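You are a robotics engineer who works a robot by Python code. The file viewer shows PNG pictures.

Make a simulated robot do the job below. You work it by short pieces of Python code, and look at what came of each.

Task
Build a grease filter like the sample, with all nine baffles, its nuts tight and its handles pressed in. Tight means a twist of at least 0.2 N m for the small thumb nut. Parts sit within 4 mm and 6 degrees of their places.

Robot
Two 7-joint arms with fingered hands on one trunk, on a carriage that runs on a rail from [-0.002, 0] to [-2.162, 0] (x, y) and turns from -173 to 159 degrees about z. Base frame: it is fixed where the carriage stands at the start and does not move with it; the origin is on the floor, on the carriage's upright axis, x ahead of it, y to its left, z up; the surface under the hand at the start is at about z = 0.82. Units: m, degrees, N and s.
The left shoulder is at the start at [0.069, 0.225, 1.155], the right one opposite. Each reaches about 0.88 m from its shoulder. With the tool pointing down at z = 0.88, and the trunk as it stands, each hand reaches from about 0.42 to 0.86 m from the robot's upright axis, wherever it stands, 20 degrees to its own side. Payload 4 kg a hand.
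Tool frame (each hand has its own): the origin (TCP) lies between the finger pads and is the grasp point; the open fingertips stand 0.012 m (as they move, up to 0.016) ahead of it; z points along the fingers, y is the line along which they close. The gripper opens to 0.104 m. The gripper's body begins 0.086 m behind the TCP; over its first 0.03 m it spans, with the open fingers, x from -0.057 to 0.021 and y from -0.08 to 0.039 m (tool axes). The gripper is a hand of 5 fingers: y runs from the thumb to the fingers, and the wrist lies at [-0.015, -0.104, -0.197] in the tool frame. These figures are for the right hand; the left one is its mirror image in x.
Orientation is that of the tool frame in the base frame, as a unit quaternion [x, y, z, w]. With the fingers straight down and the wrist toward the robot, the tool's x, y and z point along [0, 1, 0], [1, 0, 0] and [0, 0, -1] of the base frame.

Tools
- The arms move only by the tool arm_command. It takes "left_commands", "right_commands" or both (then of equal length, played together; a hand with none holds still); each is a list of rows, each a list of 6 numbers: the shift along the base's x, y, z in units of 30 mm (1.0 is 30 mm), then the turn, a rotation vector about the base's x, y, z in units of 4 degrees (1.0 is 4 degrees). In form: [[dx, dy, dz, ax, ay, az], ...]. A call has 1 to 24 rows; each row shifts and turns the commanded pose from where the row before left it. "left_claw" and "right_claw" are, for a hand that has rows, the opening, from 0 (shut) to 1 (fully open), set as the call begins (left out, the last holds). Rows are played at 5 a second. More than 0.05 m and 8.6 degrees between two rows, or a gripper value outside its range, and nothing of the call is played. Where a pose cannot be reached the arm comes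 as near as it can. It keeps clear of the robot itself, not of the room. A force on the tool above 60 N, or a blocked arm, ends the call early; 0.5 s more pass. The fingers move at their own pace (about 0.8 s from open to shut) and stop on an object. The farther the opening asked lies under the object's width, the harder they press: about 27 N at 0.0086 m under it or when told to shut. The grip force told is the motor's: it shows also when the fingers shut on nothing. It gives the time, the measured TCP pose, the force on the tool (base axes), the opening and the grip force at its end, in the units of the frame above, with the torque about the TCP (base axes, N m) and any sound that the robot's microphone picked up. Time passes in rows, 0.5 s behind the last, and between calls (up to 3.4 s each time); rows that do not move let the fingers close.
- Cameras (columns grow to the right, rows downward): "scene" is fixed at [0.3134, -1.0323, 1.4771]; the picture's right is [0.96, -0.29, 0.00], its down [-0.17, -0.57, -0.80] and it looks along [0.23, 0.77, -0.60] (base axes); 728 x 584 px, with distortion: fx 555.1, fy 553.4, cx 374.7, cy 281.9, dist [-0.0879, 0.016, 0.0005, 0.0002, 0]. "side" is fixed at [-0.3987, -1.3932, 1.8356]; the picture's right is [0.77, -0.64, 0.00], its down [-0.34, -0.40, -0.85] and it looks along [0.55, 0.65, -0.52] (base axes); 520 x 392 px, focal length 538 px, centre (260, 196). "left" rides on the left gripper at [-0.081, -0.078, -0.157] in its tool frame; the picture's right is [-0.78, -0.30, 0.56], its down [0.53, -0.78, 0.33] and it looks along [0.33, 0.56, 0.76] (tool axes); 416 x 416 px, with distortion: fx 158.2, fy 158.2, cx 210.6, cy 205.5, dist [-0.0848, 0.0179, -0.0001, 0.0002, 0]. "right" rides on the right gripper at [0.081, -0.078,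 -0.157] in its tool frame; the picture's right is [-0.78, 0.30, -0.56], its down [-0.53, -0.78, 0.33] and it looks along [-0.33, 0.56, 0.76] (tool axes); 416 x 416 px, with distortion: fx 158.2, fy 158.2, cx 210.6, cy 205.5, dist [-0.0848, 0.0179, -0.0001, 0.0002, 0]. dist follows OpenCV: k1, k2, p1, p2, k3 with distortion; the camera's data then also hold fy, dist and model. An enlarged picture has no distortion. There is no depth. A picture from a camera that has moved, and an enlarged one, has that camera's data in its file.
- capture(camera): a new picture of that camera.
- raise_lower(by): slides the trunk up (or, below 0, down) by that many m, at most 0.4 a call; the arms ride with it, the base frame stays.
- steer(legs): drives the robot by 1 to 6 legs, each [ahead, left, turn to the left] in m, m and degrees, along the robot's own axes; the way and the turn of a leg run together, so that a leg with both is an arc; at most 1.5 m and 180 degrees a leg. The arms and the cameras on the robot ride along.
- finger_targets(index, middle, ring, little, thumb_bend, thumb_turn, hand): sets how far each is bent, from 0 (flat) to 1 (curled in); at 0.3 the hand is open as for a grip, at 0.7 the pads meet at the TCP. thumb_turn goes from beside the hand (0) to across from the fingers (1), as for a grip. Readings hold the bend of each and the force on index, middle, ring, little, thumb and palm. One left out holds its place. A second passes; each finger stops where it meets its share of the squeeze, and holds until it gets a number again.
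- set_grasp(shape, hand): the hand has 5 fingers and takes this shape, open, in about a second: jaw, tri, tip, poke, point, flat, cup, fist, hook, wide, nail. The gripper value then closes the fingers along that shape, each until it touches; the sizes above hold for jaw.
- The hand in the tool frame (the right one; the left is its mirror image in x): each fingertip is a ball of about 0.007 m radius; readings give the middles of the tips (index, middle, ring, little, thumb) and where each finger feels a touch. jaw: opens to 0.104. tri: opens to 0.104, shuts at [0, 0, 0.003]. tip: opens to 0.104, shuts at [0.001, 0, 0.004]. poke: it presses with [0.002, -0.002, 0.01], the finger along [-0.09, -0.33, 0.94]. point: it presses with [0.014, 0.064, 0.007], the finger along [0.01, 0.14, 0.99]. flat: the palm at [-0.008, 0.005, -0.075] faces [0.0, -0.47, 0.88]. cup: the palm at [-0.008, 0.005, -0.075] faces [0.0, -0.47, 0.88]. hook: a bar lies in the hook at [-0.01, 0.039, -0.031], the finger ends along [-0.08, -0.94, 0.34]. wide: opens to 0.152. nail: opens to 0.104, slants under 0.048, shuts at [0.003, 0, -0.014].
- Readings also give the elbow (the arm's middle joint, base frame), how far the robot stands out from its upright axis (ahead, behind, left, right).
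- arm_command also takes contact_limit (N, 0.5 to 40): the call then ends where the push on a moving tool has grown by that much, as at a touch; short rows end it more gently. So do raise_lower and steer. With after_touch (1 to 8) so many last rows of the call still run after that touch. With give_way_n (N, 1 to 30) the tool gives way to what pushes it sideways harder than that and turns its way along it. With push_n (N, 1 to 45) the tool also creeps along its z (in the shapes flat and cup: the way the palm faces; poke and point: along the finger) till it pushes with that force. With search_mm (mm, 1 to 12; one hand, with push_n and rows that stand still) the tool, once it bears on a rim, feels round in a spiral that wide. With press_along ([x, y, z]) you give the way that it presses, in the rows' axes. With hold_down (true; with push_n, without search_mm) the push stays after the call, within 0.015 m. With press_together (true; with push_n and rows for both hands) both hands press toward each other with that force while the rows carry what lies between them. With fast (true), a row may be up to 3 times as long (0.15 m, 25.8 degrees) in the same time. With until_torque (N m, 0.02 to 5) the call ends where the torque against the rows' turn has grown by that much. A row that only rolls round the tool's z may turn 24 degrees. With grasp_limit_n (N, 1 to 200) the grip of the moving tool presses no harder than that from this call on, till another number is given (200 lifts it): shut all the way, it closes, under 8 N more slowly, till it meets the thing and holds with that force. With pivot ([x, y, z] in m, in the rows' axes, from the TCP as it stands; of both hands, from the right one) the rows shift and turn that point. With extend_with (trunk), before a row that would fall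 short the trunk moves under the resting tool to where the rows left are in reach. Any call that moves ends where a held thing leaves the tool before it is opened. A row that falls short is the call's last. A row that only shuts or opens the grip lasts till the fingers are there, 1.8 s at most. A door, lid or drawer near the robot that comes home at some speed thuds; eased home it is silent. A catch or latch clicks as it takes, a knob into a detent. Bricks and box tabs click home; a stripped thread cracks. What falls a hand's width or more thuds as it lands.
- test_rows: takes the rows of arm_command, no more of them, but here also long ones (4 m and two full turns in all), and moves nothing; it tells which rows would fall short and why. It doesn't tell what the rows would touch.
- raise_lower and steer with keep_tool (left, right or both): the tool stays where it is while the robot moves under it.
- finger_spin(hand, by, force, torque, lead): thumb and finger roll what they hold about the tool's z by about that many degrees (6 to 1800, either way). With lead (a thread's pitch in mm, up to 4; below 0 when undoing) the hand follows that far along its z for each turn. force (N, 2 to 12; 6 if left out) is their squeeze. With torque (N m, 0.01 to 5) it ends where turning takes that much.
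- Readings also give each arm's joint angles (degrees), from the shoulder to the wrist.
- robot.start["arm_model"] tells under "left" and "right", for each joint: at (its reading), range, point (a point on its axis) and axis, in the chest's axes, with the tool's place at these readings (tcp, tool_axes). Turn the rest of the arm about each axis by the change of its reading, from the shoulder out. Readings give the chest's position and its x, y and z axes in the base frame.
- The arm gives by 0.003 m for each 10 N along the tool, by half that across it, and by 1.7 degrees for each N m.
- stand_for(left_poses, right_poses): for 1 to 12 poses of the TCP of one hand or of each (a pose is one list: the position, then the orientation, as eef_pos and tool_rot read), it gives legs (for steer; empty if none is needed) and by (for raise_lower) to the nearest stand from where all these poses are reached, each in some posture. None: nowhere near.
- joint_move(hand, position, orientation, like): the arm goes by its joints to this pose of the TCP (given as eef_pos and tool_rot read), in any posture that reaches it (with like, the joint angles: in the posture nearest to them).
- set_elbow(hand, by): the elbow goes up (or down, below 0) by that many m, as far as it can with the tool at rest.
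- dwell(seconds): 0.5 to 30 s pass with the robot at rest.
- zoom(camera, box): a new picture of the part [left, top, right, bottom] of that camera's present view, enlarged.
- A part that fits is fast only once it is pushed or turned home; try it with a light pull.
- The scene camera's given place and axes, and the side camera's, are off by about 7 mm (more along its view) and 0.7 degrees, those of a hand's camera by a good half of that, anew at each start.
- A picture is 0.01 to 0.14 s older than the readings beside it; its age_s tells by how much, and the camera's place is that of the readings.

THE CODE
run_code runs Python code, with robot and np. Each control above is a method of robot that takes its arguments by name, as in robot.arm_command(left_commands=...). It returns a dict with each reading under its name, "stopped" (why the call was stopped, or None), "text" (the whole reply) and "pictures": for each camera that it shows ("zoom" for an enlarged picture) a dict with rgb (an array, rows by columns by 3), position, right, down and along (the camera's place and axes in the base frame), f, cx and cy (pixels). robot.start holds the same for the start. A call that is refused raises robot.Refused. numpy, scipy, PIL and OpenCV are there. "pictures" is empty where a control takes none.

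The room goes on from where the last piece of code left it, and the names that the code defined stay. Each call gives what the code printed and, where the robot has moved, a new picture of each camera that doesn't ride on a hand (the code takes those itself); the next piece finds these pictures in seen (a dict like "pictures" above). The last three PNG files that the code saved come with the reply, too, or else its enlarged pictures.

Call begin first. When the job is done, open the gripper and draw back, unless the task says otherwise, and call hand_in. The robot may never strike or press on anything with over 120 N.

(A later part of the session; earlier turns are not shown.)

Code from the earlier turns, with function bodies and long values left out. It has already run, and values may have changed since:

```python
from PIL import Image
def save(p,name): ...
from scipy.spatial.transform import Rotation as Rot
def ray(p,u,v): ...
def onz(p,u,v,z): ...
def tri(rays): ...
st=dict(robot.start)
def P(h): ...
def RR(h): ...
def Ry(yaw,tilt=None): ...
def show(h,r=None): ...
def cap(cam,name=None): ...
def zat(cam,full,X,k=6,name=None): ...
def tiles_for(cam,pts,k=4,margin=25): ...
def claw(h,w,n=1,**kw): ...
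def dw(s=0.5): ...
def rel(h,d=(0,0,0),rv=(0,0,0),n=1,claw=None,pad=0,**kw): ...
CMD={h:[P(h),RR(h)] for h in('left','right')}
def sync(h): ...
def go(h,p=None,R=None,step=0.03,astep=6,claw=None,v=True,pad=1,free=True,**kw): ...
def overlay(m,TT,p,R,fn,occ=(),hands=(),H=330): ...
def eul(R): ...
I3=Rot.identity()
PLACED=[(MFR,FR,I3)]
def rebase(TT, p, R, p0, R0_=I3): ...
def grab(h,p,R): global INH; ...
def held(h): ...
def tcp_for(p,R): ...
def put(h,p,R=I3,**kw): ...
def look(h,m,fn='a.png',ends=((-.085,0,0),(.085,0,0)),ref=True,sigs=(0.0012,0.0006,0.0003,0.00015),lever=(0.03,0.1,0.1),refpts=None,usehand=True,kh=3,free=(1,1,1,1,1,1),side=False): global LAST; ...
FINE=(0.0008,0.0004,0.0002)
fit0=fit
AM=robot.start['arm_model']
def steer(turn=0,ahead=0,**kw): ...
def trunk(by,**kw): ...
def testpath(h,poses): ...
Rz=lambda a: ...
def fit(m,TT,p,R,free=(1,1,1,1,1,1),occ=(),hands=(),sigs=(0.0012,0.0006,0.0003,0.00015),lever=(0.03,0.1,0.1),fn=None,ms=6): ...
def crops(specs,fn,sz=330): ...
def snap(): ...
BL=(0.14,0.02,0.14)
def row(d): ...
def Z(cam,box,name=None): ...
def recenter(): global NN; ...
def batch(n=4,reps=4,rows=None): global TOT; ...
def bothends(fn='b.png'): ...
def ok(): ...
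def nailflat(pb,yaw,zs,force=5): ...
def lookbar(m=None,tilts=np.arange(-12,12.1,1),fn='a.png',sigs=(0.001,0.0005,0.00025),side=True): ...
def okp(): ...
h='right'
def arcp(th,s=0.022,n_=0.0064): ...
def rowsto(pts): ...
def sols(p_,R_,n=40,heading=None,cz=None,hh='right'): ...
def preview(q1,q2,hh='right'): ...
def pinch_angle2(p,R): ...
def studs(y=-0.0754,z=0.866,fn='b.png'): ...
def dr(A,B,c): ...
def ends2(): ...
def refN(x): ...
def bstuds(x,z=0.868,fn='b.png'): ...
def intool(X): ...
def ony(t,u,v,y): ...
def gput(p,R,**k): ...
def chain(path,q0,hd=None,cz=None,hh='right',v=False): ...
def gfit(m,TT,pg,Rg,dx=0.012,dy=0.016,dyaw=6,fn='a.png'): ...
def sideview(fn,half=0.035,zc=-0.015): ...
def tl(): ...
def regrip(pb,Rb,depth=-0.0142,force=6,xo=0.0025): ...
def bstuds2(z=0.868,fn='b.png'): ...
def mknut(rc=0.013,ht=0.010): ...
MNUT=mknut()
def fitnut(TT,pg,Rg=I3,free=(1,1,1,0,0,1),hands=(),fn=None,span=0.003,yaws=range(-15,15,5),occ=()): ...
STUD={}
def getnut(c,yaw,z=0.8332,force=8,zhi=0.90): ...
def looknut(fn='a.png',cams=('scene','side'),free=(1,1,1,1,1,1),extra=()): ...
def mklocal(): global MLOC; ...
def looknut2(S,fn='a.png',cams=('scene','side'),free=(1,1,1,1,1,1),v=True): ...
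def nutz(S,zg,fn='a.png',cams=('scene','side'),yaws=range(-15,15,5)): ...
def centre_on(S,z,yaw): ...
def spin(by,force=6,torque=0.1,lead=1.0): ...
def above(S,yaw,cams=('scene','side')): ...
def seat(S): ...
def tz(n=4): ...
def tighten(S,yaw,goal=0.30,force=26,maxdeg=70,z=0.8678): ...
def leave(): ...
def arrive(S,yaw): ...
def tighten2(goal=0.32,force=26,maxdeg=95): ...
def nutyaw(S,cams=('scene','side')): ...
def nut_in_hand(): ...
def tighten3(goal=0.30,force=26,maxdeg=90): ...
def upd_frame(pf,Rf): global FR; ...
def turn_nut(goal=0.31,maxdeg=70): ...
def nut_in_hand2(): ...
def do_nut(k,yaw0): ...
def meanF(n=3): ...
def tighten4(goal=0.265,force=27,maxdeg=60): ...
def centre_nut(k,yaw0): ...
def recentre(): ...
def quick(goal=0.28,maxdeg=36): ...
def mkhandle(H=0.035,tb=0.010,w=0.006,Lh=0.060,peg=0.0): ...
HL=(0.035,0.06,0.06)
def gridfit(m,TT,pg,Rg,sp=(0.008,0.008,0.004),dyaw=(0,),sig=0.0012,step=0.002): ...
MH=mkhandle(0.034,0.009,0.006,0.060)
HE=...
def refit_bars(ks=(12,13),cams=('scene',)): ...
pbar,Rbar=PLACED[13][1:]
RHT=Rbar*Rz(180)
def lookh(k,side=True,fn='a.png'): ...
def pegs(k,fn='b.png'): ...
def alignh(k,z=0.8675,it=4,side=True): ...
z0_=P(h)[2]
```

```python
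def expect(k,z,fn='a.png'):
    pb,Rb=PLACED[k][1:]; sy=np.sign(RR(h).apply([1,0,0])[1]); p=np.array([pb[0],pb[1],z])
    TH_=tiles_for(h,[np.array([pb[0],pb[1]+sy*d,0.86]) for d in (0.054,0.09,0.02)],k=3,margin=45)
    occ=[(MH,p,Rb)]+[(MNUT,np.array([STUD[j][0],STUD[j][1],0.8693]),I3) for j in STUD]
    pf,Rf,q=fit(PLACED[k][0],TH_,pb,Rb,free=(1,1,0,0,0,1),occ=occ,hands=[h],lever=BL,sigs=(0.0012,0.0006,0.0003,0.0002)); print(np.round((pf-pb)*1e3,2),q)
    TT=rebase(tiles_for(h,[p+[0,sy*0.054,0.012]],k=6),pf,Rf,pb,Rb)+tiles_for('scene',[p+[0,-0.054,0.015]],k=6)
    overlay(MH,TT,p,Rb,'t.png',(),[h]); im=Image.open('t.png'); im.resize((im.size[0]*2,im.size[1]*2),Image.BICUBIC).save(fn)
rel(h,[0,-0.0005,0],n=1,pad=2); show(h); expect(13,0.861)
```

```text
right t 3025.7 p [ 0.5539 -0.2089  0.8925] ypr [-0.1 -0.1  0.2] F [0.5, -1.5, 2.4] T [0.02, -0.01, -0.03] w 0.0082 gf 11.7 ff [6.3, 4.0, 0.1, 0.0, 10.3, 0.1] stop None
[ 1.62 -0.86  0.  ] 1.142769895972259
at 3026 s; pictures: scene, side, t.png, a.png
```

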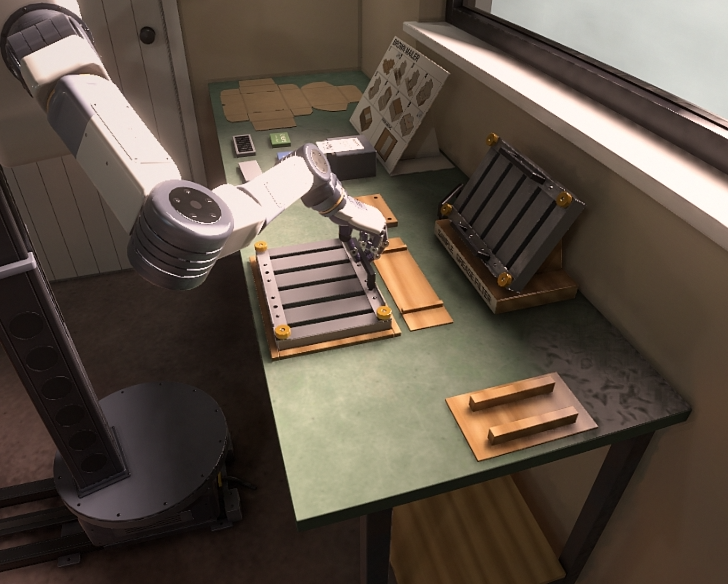

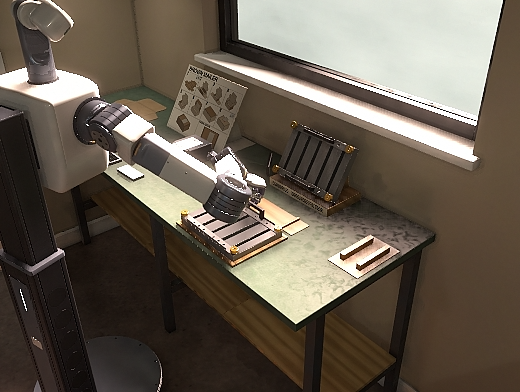

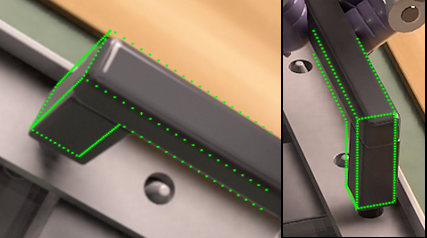

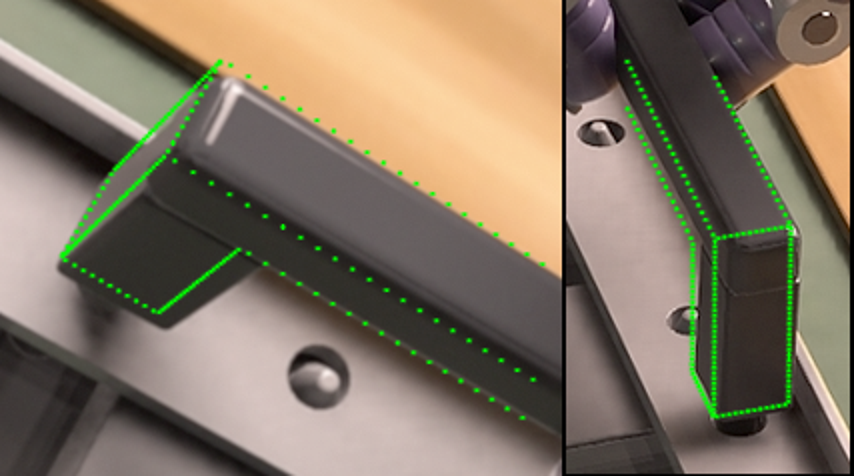

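```python
claw(h,0.0,3,grasp_limit_n=26); show(h); z0_=P(h)[2]
r=go(h,CMD[h][0]+[0,0,-0.009],step=0.001,contact_limit=12,free=False); print([l for l in r['text'].split('\n') if not l.startswith(('left_','right_','chest','robot x','stands','trunk'))])
dw(0.6); show(h); print(P(h)[2]-z0_,st[h+'_fingertips'],st[h+'_touch']); pegs(13)
```

```text
right t 3026.4 p [ 0.5525 -0.209   0.8929] ypr [ 0.  -0.1  0.2] F [0.3, -0.2, 1.0] T [0.03, -0.03, 0.07] w 0.007 gf 25.8 ff [12.7, 10.1, 0.1, 0.1, 22.2, 0.1] stop None
right t 3028.7 p [ 0.5543 -0.207   0.884 ] ypr [-0.2 -0.2  0.2] F [0.4, 1.9, 5.2] T [0.0, -0.04, 0.04] w 0.0061 gf 26.5 ff [12.6, 11.8, 0.1, 0.0, 23.8, 0.0] stop None
['time: 3028.7', "right joints allow a turn about the tool's z of: [110.0, -220.0]", 'heard: snap']
right t 3029.3 p [ 0.5542 -0.2071  0.884 ] ypr [-0.2 -0.2  0.2] F [1.4, 2.3, 4.3] T [-0.02, -0.03, 0.03] w 0.0061 gf 26.4 ff [12.7, 12.0, 0.1, 0.0, 23.4, 0.0] stop None
-0.008900000000000019 [[0.0057, 0.0094, 0.0025], [-0.0079, 0.009, 0.0032], [-0.0259, -0.004, -0.0655], [-0.0374, -0.0058, -0.0702], [-0.0005, -0.0095, 0.0021]] [[0.0063, 0.0058, 0.003], [-0.008, 0.0058, 0.0028], None, None, [0.0001, -0.0066, 0.0014]]
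at 3029 s; pictures: scene, side, b.png
```

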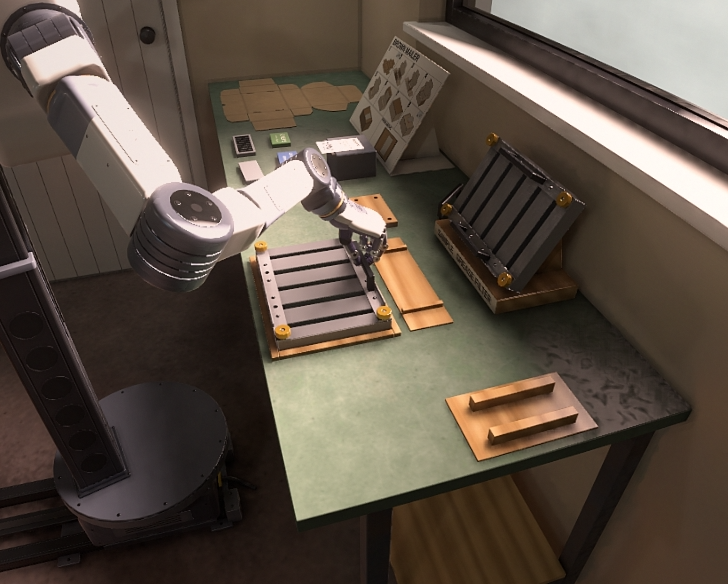

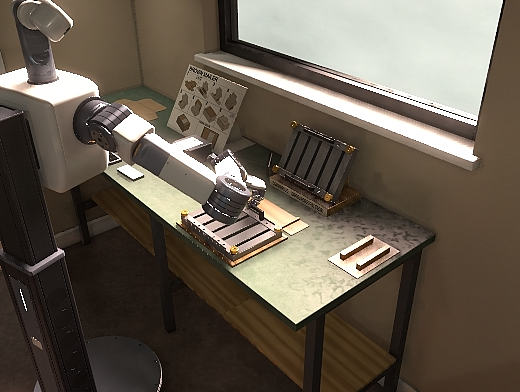

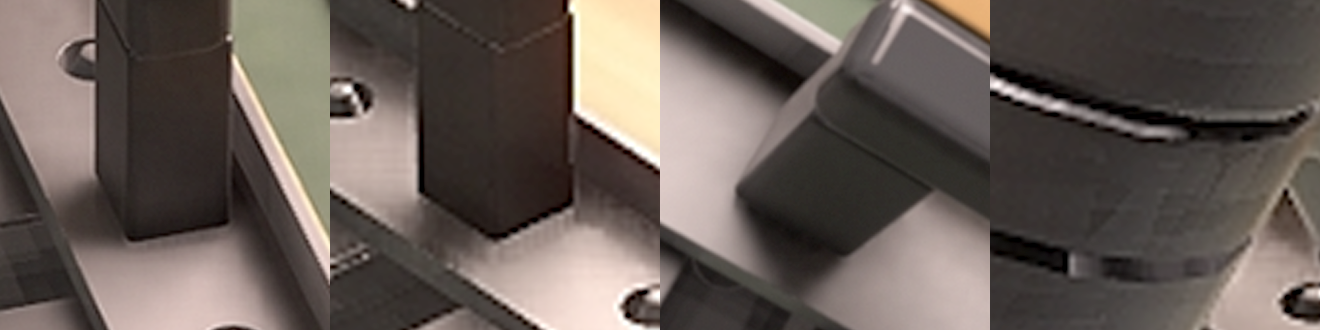

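```python
z0_=P(h)[2]
r=go(h,CMD[h][0]+[0,0,0.006],step=0.0007,contact_limit=8,free=False); dw(0.6); show(h); print(P(h)[2]-z0_); pegs(13,'c.png')
claw(h,0.032,4); sync(h)
go(h,CMD[h][0]+[0,0,0.03],step=0.005,contact_limit=3,free=False,v=False); go(h,[0.60,-0.02,0.97],Ry(0))
def legs(k,fn='b.png'):
    pb=PLACED[k][1]; crops([(c,pb+[0,s*0.054,0.004],0.016) for s in (-1,1) for c in ('scene','side')],fn)
legs(13)
pb,Rb=PLACED[13][1:]; EE=[pb+[0,s*0.054,0.015] for s in (-1,1)]; TT=tiles_for('scene',EE,k=6,margin=60)
p_,R_,q=fit0(MH,TT,pb.copy(),Rb,(0,0,1,0,1,0),(),(),(0.0006,0.0003,0.00015),HL,'a.png'); print(p_,eul(R_),q)
```

```text
right t 3031.6 p [ 0.5544 -0.2104  0.8847] ypr [-0.3  0.2  0. ] F [3.9, 0.7, -5.6] T [-0.03, -0.04, -0.02] w 0.0048 gf 25.5 ff [11.7, 14.7, 0.0, 0.0, 22.2, 0.0] stop None
right t 3032.2 p [ 0.5542 -0.2102  0.8848] ypr [-0.3  0.2  0. ] F [3.8, 0.8, -6.4] T [-0.02, -0.04, -0.03] w 0.0048 gf 26.9 ff [12.1, 12.5, 0.1, 0.1, 21.1, 0.1] stop None
0.0008000000000000229
right t 3038.2 p [ 0.5988 -0.0176  0.9749] ypr [0.2 0.1 0.2] F [-0.1, 0.3, 0.0] T [-0.01, 0.01, -0.01] w 0.0353 gf 0.2 ff [0.1, 0.1, 0.1, 0.0, 0.0, 0.0] stop None
[ 0.554  -0.2099  0.8546] [  0.    -0.13 -90.31] 0.9452365211100677
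at 3038 s; pictures: scene, side, c.png, b.png, a.png
```

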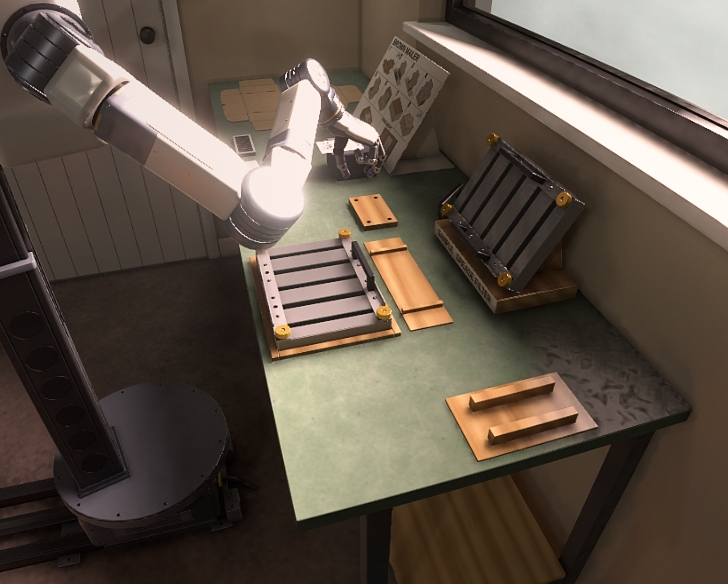

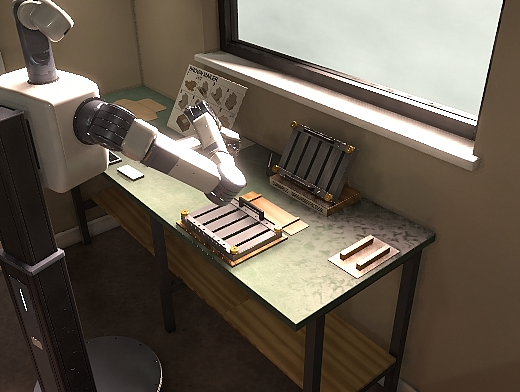

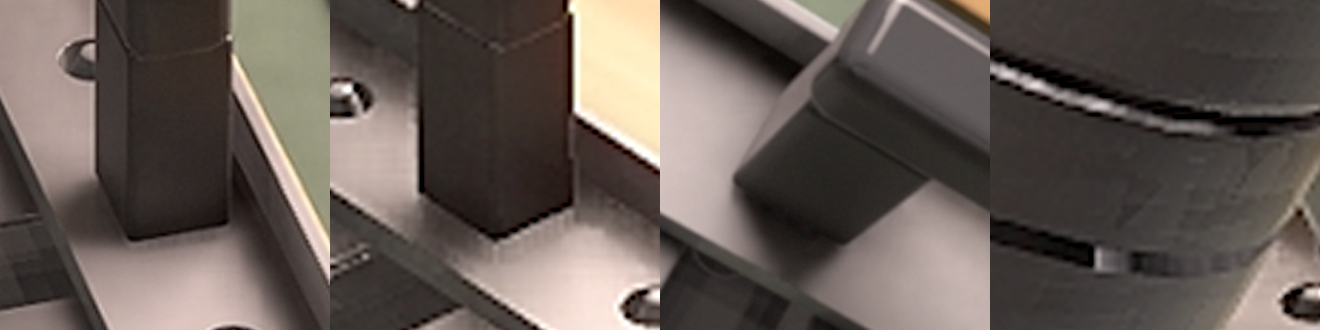

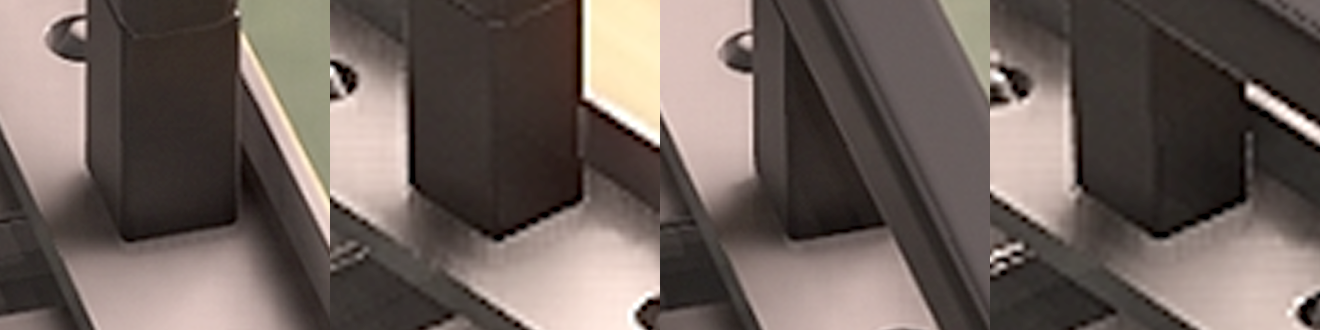

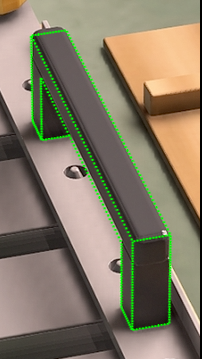

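```python
import inspect
show(h)
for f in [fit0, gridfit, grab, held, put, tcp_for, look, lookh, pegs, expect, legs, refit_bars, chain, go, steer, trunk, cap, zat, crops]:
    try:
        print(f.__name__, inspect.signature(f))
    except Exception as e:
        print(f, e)
print(HL, HE)
```

```text
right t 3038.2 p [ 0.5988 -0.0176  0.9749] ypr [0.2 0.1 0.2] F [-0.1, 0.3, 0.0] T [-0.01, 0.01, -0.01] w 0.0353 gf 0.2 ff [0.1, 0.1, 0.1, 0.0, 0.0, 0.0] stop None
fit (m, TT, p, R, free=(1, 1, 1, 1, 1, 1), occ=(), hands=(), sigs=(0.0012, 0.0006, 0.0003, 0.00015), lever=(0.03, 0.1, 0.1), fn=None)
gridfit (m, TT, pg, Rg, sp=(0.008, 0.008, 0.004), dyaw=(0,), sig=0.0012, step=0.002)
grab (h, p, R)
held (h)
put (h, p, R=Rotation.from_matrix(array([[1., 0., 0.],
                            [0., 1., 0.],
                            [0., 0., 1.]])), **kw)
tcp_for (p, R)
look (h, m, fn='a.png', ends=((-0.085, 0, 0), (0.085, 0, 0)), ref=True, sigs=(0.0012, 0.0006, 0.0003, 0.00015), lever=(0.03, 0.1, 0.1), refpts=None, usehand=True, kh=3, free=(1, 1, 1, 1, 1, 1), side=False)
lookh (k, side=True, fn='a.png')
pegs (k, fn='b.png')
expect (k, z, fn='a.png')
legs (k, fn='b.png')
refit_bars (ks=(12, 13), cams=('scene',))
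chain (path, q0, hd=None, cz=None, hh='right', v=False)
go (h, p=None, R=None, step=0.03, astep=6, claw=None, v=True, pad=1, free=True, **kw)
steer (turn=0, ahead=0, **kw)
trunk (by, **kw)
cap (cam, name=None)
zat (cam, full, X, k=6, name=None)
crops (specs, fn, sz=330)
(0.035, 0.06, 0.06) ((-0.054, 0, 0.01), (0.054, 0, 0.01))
at 3038 s; pictures: none, as the robot has not moved
```

```python
X=np.array([0.84,0.025,0.845])
crops([('scene',X,0.09),('side',X,0.09),('right',X,0.09)],'a.png',sz=450)
r=cap('right','b.png')
r=cap('scene','c.png')
```

```text
at 3038 s; pictures: a.png, b.png, c.png
```

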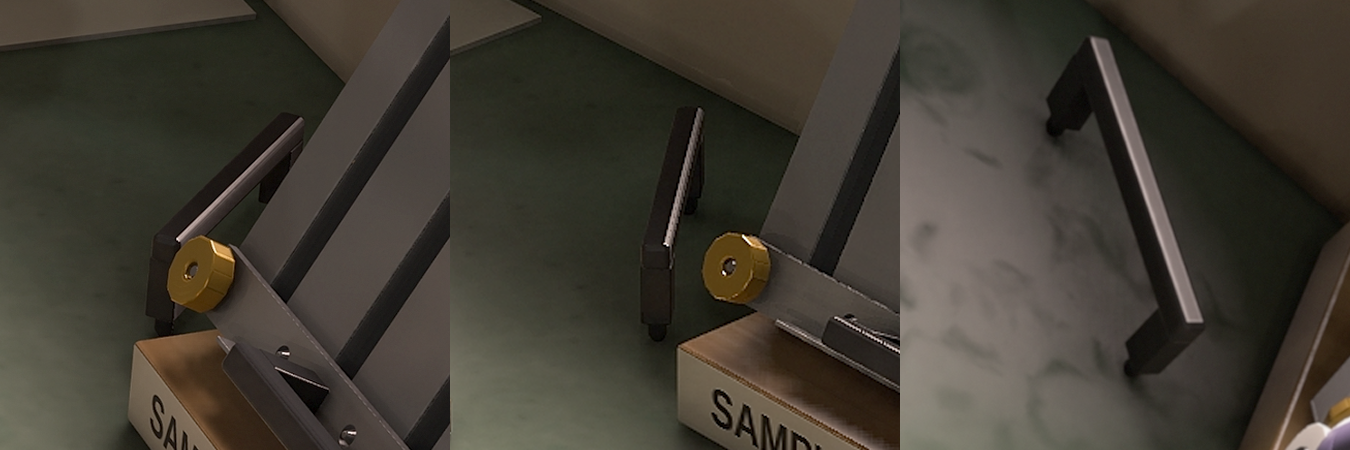

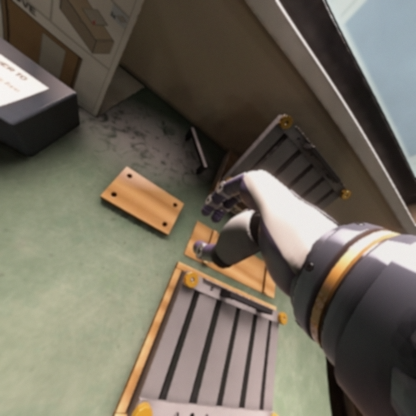

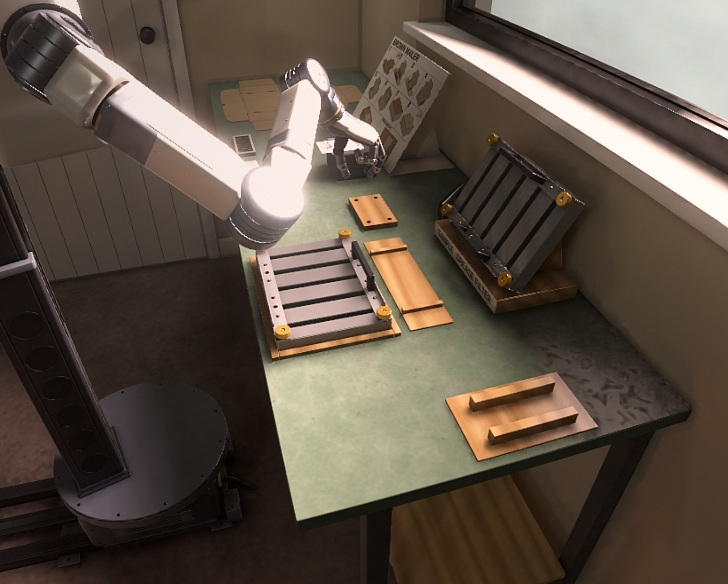

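```python
pg=np.array([0.84,0.025,0.8303]); Rg=Rz(41)
E=[pg+Rg.apply(e) for e in HE]+[pg+[0,0,0.03]]
TS=tiles_for('side',E,k=6,margin=30); TH2=tiles_for('right',E,k=4,margin=30); TC=tiles_for('scene',E,k=6,margin=50)
print(len(TS),len(TH2),len(TC))
overlay(MH,TS+TH2+TC,pg,Rg,'a.png',(),[])
```

```text
1 1 1
at 3038 s; pictures: a.png
```

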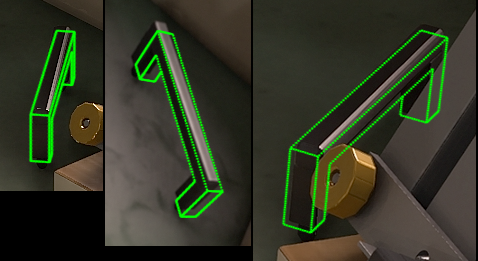

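```python
TT=TS+TH2+TC
p1,R1=gridfit(MH,TT,pg,Rg,sp=(0.008,0.008,0.0),dyaw=(-6,-3,0,3,6))
print(p1,eul(R1))
p2,R2,q=fit0(MH,TT,p1,R1,free=(1,1,0,0,0,1),lever=HL,fn='t.png')
print(p2,eul(R2),q)
im=Image.open('t.png'); im.resize((im.size[0]*3,im.size[1]*3),Image.BICUBIC).save('a.png')
for nm,T_ in (('side',TS),('hand',TH2),('scene',TC)):
    a,b,q=fit0(MH,T_,p2,R2,free=(1,1,0,0,0,1),lever=HL); print(nm,a,eul(b),q)
```

```text
[0.842  0.029  0.8303] [ 0.  0. 44.]
[0.843  0.0296 0.8303] [ 0.    0.   42.44] 0.6599714706055401
side [0.8436 0.0304 0.8303] [ 0.    0.   42.51] 0.7379187302317448
hand [0.8453 0.0293 0.8303] [ 0.    0.   42.95] 0.8140436616090134
scene [0.8419 0.0282 0.8303] [ 0.    0.   42.48] 0.5406010222044682
at 3038 s; pictures: t.png, a.png
```

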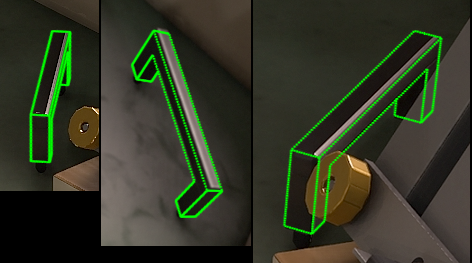

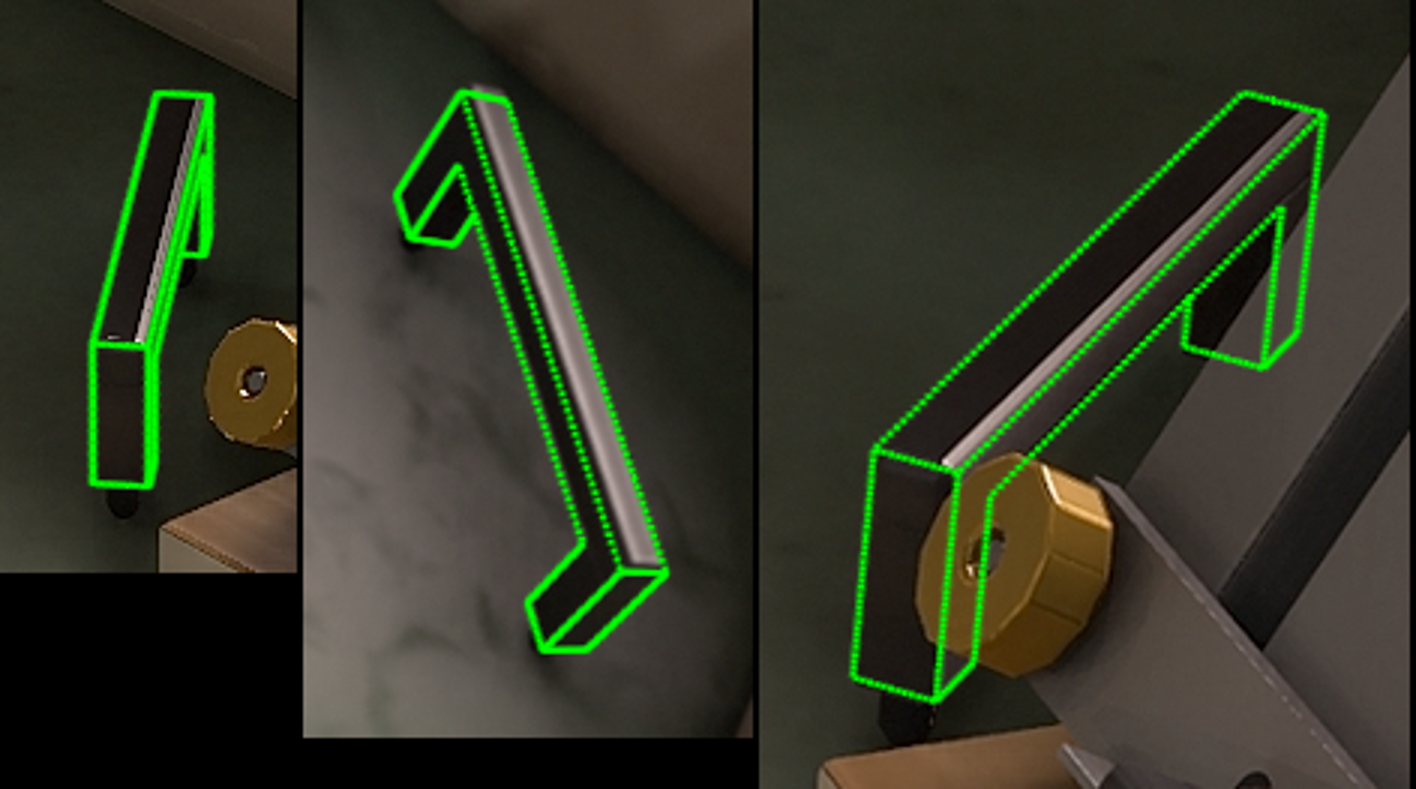

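```python
H2=(p2.copy(),R2)
tl()
print({k:st[k] for k in st if 'tip' in k or 'bend' in k})
f=cap('right'); a=zat('right',f,np.array([0.82,-0.04,0.92]),3,'a.png')
f2=cap('scene'); b=zat('scene',f2,np.array([0.82,-0.06,0.94]),4,'b.png')
f3=cap('side'); c=zat('side',f3,np.array([0.82,-0.06,0.94]),4,'c.png')
print(a['rgb'].shape,b['rgb'].shape,c['rgb'].shape)
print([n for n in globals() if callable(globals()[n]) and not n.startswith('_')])
```

```text
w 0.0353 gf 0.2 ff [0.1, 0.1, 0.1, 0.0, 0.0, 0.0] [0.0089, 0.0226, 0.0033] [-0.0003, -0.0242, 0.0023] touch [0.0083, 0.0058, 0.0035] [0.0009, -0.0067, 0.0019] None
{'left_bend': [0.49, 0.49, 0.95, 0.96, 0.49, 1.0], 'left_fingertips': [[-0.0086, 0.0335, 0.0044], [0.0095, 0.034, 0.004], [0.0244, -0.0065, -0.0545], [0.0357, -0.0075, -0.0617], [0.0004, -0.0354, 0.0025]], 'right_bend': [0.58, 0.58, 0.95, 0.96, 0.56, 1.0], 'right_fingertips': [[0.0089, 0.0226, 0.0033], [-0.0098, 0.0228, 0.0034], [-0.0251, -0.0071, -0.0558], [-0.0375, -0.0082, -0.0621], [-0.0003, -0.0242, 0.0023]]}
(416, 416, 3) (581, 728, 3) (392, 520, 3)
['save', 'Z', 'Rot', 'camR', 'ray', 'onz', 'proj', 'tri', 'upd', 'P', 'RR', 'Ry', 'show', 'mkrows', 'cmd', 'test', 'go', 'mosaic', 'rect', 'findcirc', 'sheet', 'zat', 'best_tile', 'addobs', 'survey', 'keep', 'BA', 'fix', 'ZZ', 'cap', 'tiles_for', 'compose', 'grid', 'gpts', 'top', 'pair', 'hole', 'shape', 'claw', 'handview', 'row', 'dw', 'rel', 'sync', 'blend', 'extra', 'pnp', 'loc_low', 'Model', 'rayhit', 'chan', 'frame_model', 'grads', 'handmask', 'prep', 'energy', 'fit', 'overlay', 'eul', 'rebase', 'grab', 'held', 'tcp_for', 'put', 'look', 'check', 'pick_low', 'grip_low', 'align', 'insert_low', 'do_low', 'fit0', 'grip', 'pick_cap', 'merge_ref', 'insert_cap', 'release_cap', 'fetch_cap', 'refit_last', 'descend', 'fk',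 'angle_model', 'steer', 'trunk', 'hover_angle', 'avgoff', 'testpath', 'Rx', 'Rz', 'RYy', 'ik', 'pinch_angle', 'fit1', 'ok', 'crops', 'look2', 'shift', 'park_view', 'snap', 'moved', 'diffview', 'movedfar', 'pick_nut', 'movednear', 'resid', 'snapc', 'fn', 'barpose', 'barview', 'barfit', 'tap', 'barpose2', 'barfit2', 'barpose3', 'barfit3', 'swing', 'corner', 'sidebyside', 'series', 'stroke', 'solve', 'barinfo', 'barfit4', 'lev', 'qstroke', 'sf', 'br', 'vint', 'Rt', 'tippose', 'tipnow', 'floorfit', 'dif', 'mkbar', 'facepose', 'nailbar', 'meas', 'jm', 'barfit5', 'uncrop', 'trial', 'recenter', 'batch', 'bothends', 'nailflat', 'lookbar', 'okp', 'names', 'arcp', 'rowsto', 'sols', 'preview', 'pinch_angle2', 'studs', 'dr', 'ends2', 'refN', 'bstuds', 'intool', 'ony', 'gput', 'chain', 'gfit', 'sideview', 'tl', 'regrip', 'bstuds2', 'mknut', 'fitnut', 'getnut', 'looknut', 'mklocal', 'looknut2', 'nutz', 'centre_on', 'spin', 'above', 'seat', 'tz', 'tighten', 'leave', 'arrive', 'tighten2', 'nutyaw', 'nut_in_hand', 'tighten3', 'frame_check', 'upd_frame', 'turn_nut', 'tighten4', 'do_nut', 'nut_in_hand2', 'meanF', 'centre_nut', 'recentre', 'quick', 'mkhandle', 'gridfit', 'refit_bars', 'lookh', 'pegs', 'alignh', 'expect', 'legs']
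at 3038 s; pictures: a.png, b.png, c.png
```

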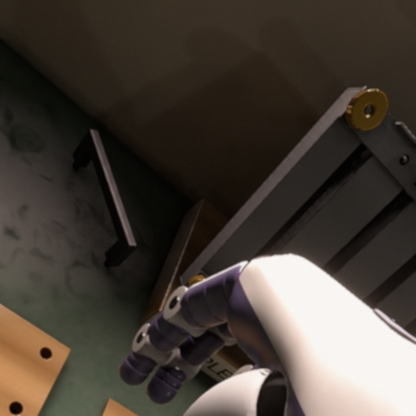

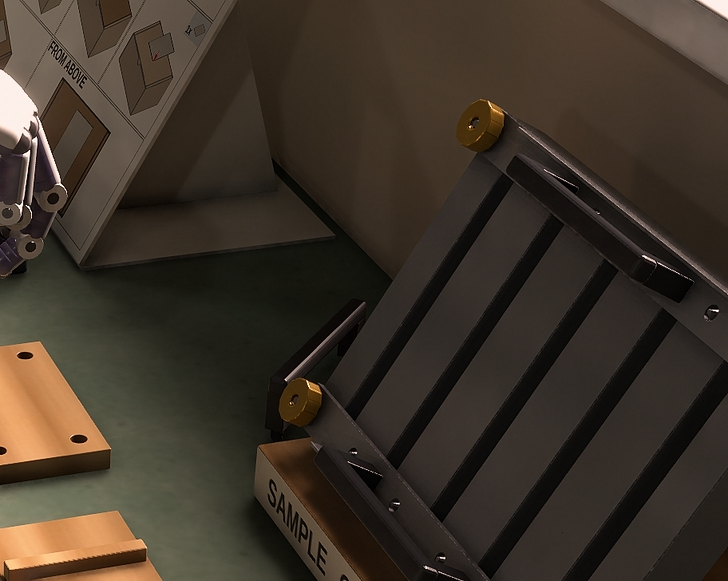

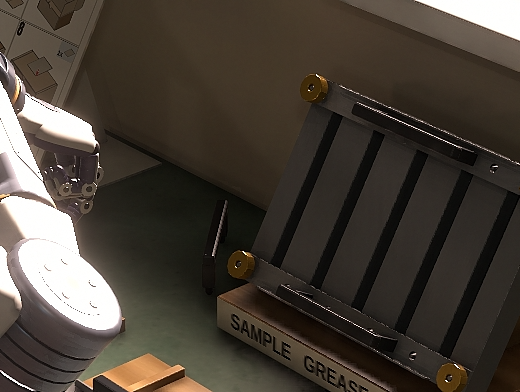

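```python
print('top nut',tri([ray(a,369,109),ray(b,474,124),ray(c,310,88)]))
print('low nut',tri([ray(b,295,400),ray(c,238,264)]))
print('stand corner',tri([ray(b,257,446),ray(c,217,297)]))
print('stand back corner',onz(a,203,199,0.855))
print('wall foot',onz(a,0,37,0.82),onz(a,100,125,0.82),onz(a,190,200,0.82),onz(b,390,280,0.82),onz(c,110,130,0.82),onz(c,260,210,0.82))
# sill edge
print(onz(f2,405,24,1.2),onz(f2,728,228,1.2))
print('sample top corner',tri([ray(a,364,88),ray(b,512,118)]))
f4=zat('side',f3,np.array([0.9,0.0,1.1]),2,'a.png'); f5=zat('scene',f2,np.array([0.9,0.1,1.1]),2,'b.png'); save(f,'c.png')
```

```text
top nut (array([ 0.8671, -0.075 ,  1.0409]), [np.float64(0.0015802106939104392), np.float64(0.001034284198594665), np.float64(0.0007658789157681933)])
low nut (array([ 0.7801, -0.0748,  0.8879]), [np.float64(0.00019200972615678546), np.float64(0.00019200972615701374)])
stand corner (array([ 0.7652, -0.0622,  0.8532]), [np.float64(6.151503195078778e-05), np.float64(6.151503195093256e-05)])
stand back corner [ 0.9364 -0.061   0.855 ]
wall foot [0.9665 0.1946 0.82  ] [0.965  0.0702 0.82  ] [ 0.9697 -0.0605  0.82  ] [0.9616 0.1725 0.82  ] [0.9659 0.3514 0.82  ] [0.9603 0.0936 0.82  ]
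[0.7977 0.2727 1.2   ] [ 0.8044 -0.6963  1.2   ]
sample top corner (array([ 0.8928, -0.0697,  1.0399]), [np.float64(0.0016115370867940577), np.float64(0.001611537086794473)])
at 3038 s; pictures: a.png, b.png, c.png
```

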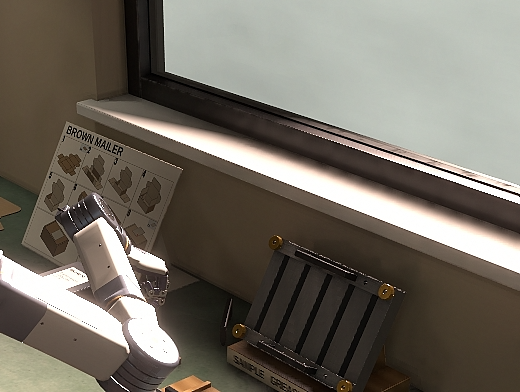

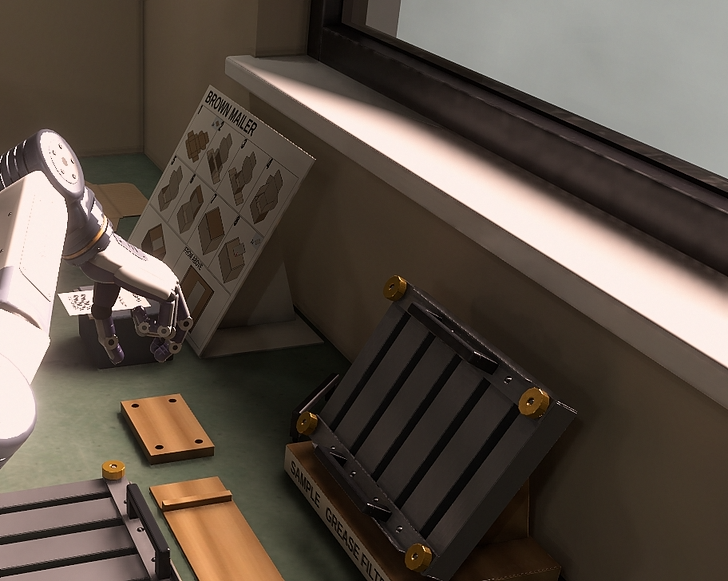

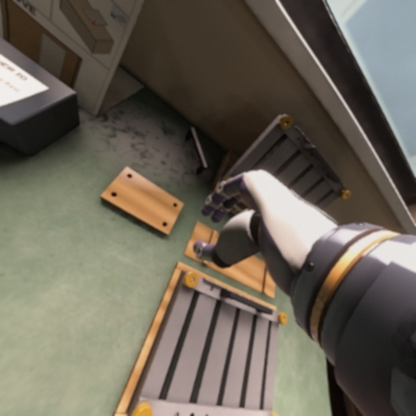

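```python
print('sill',tri([ray(f4,77,103),ray(f5,226,58)]))
print('poster top',tri([ray(f4,182,170),ray(f5,316,160)]))
print('poster foot',onz(f5,203,358,0.82))
print({k:st[k] for k in st if 'joint' in k or 'elbow' in k or 'chest' in k or 'robot' in k or 'left_eef' in k})
show('left')
```

```text
sill (array([0.9287, 0.6431, 1.1259]), [np.float64(0.0008244764147071481), np.float64(0.0008244764147069121)])
poster top (array([0.9156, 0.2508, 1.0791]), [np.float64(0.0004696884191869661), np.float64(0.00046968841918680073)])
poster foot [0.7672 0.2455 0.82  ]
{'left_eef_pos': [0.028, 0.6774, 1.2535], 'left_joint angles': [82.3, 126.9, -55.6, 117.8, 73.1, -97.0, 61.7], 'left_elbow': [-0.2553, 0.4562, 1.3221], 'right_joint angles': [41.9, 35.0, -48.2, 108.8, 21.3, -92.9, 62.9], 'right_elbow': [0.375, -0.3175, 1.0811], 'robot x, y, heading': [0.0017, 0.001, 16.0], 'chest position': [-0.0011, -0.001, 1.2855], 'chest axes': [[0.961, 0.2764, 0.0002], [-0.2764, 0.961, 0.0002], [-0.0001, -0.0003, 1.0]], "left joints allow a turn about the tool's z of": [200.0, -150.0], "right joints allow a turn about the tool's z of": [100.0, -230.0]}
left t 3038.2 p [0.028  0.6774 1.2535] ypr [91.   0.1  0.1] F [-0.8, 0.3, 0.1] T [0.04, 0.02, 0.01] w 0.0538 gf 0.0 ff [0.0, 0.0, 0.0, 0.0, 0.0, 0.0] stop None
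at 3038 s; pictures: none, as the robot has not moved
```

```python
q0=st['right_joint angles']
Rp=Ry(-47.5); pp=H2[0]+[0,0,0.031]
print(Rp.apply([1,0,0]),Rp.apply([0,1,0]))
print(AM['right']['range'])
path=[(np.array([0.62,0.0,0.975]),Ry(-10)),(np.array([0.68,0.03,0.975]),Ry(-25)),(np.array([0.75,0.05,0.96]),Ry(-40)),(pp+[0,0,0.06],Rp),(pp,Rp)]
for hd in (35,40,45,50,55,60):
    for cz in (1.18,1.22,1.285):
        w,z,q=chain(path,q0,hd,cz); print(hd,cz,w,z,q)
```

```text
[0.7373 0.6756 0.    ] [ 0.6756 -0.7373  0.    ]
[[-66.0, 170.0], [-23.0, 147.0], [-147.0, 147.0], [2.0, 144.0], [-164.0, 164.0], [-115.0, 115.0], [-172.0, 172.0]]
35 1.18 (0, np.float64(0.0)) 1.03 [ 67.  27. -50.  38.  18. -88.  87.]
35 1.22 (0, np.float64(2.0)) 1.053 [ 63.  23. -42.  32.  10. -83.  86.]
35 1.285 (np.float64(2.2), np.float64(5.0)) 1.097 [ 67.  14. -43.   7.   8. -65.  88.]
40 1.18 (0, np.float64(0.0)) 1.053 [ 62.  36. -47.  48.  19. -92.  89.]
40 1.22 (0, np.float64(3.0)) 1.068 [ 58.  32. -41.  43.  13. -87.  88.]
40 1.285 (0, np.float64(10.0)) 1.112 [ 57.  27. -42.  30.  12. -76.  90.]
45 1.18 (0, np.float64(2.0)) 1.063 [ 59.  46. -50.  55.  27. -93.  93.]
45 1.22 (0, np.float64(0.0)) 1.036 [ 49.  37. -27.  51.   7. -91.  85.]
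45 1.285 (0, np.float64(13.0)) 1.133 [ 54.  39. -50.  40.  23. -79.  95.]
50 1.18 (0, np.float64(0.0)) 1.013 [ 48.  51. -35.  61.  22. -96.  90.]
50 1.22 (0, np.float64(0.0)) 0.986 [ 42.  43. -19.  57.   7. -93.  85.]
50 1.285 (0, np.float64(17.0)) 1.146 [ 51.  49. -57.  48.  33. -79. 100.]
55 1.18 (0, np.float64(0.0)) 1.006 [ 38.  57. -24.  65.  21. -97.  90.]
55 1.22 (0, np.float64(0.0)) 0.971 [ 33.  48. -11.  62.   9. -94.  85.]
55 1.285 (0, np.float64(15.0)) 1.168 [ 50.  59. -64.  53.  42. -77. 105.]
60 1.18 (0, np.float64(0.0)) 0.996 [ 25.  60.  -9.  69.  21. -97.  89.]
60 1.22 (0, np.float64(0.0)) 0.959 [ 23.  52.   1.  66.   9. -94.  84.]
60 1.285 (0, np.float64(13.0)) 1.192 [ 49.  67. -71.  58.  49. -74. 109.]
at 3038 s; pictures: none, as the robot has not moved
```

```python
sync(h)
go(h,np.array([0.64,0.0,0.975]),Ry(-12))
steer(15,keep_tool='right'); show(h); print(st['right_joint angles'],st['right_elbow'])
go(h,np.array([0.72,0.04,0.97]),Ry(-35))
steer(16,keep_tool='right'); show(h); print(st['right_joint angles'],st['right_elbow'])
testpath(h,[(np.array([0.78,0.04,0.95]),Rp),(pp+[0,0,0.05],Rp),(pp,Rp)])
cap('right','a.png')
```

```text
right t 3039.4 p [ 0.6391 -0.002   0.9735] ypr [-11.9  -0.3   0.1] F [-0.5, -0.4, -0.2] T [-0.03, -0.01, 0.01] w 0.0353 gf 0.1 ff [0.0, 0.0, 0.0, 0.0, 0.0, 0.0] stop None
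[-0.0009, -0.0025, 31.5] None
[]
right t 3042.0 p [0.6406 0.0046 0.9736] ypr [-11.4  -0.2   0.1] F [0.6, -0.8, -0.5] T [0.02, -0.02, -0.02] w 0.0353 gf 0.0 ff [0.0, 0.0, 0.1, 0.0, 0.1, 0.0] stop None
[34.2, 47.3, -37.7, 110.2, 21.3, -98.8, 76.7] [0.4272, -0.2842, 1.0961]
right t 3043.4 p [0.7202 0.0395 0.9703] ypr [-35.2   0.1  -0.3] F [-0.6, 1.0, 0.5] T [-0.01, -0.02, 0.04] w 0.0353 gf 0.1 ff [0.1, 0.0, 0.0, 0.0, 0.0, 0.0] stop None
[-0.0026, -0.0005, 48.1] None
[]
right t 3046.3 p [0.7207 0.0454 0.969 ] ypr [-34.8   0.1   0.1] F [-0.7, -0.1, -0.6] T [0.0, -0.01, 0.03] w 0.0353 gf 0.1 ff [0.0, 0.0, 0.0, 0.0, 0.0, 0.0] stop None
[29.0, 53.5, -24.4, 96.2, 21.3, -106.8, 92.5] [0.4873, -0.1924, 1.1109]
every row is in reach
at 3046 s; pictures: scene, side, a.png
```

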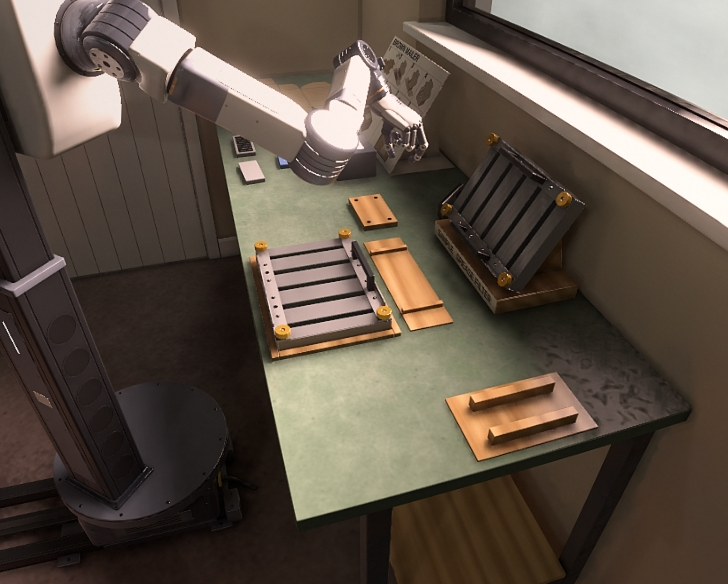

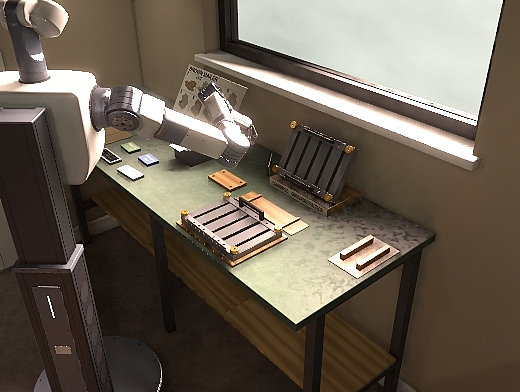

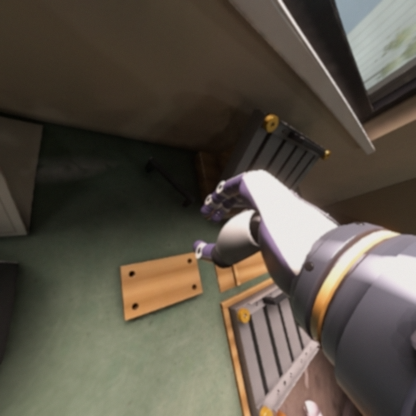

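```python
go(h,np.array([0.78,0.04,0.93]),Rp,step=0.02)
go(h,pp+[0,0.0,0.045],Rp,step=0.015,contact_limit=4)
claw(h,0.032)
dw(0.5); show(h); print(st['right_joint angles'],st['right_elbow'])
E=[H2[0]+H2[1].apply(e) for e in HE]+[H2[0]+[0,0,0.03]]
TH2=tiles_for('right',E,k=3,margin=30)
a_,b_,q=fit0(MH,TH2,H2[0],H2[1],free=(1,1,0,0,0,1),lever=HL,hands=[h],fn='t.png'); print(a_,eul(b_),q)
im=Image.open('t.png'); im.resize((im.size[0]*2,im.size[1]*2),Image.BICUBIC).save('a.png')
f=cap('right'); Image.fromarray((255*(f['rgb']/255.)**0.55).astype(np.uint8)).resize((832,832),Image.BICUBIC).save('b.png')
crops([('scene',pp+[0,0,0.02],0.08),('side',pp+[0,0,0.02],0.08)],'c.png',sz=500)
```

```text
right t 3047.5 p [0.7797 0.0375 0.9312] ypr [-47.2   0.2  -0.1] F [0.3, 0.2, -0.2] T [-0.02, 0.01, -0.01] w 0.0353 gf 0.0 ff [0.1, 0.0, 0.0, 0.0, 0.0, 0.0] stop None
right t 3050.6 p [0.8424 0.0308 0.908 ] ypr [-47.7   0.4  -0.2] F [-0.1, 0.3, 0.3] T [-0.02, -0.03, -0.05] w 0.0353 gf 0.0 ff [0.1, 0.0, 0.0, 0.0, 0.1, 0.0] stop None
right t 3051.4 p [0.8421 0.0288 0.9072] ypr [-47.7   0.2  -0.2] F [-0.6, -0.4, 0.3] T [0.02, -0.01, 0.01] w 0.0353 gf 0.1 ff [0.1, 0.0, 0.0, 0.0, 0.1, 0.0] stop None
[46.0, 41.8, -28.8, 51.9, 11.8, -89.0, 88.2] [0.5081, -0.0977, 1.1192]
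[0.8431 0.0287 0.8303] [ 0.    0.   42.35] 0.5319081845572956
at 3051 s; pictures: scene, side, a.png, b.png, c.png
```

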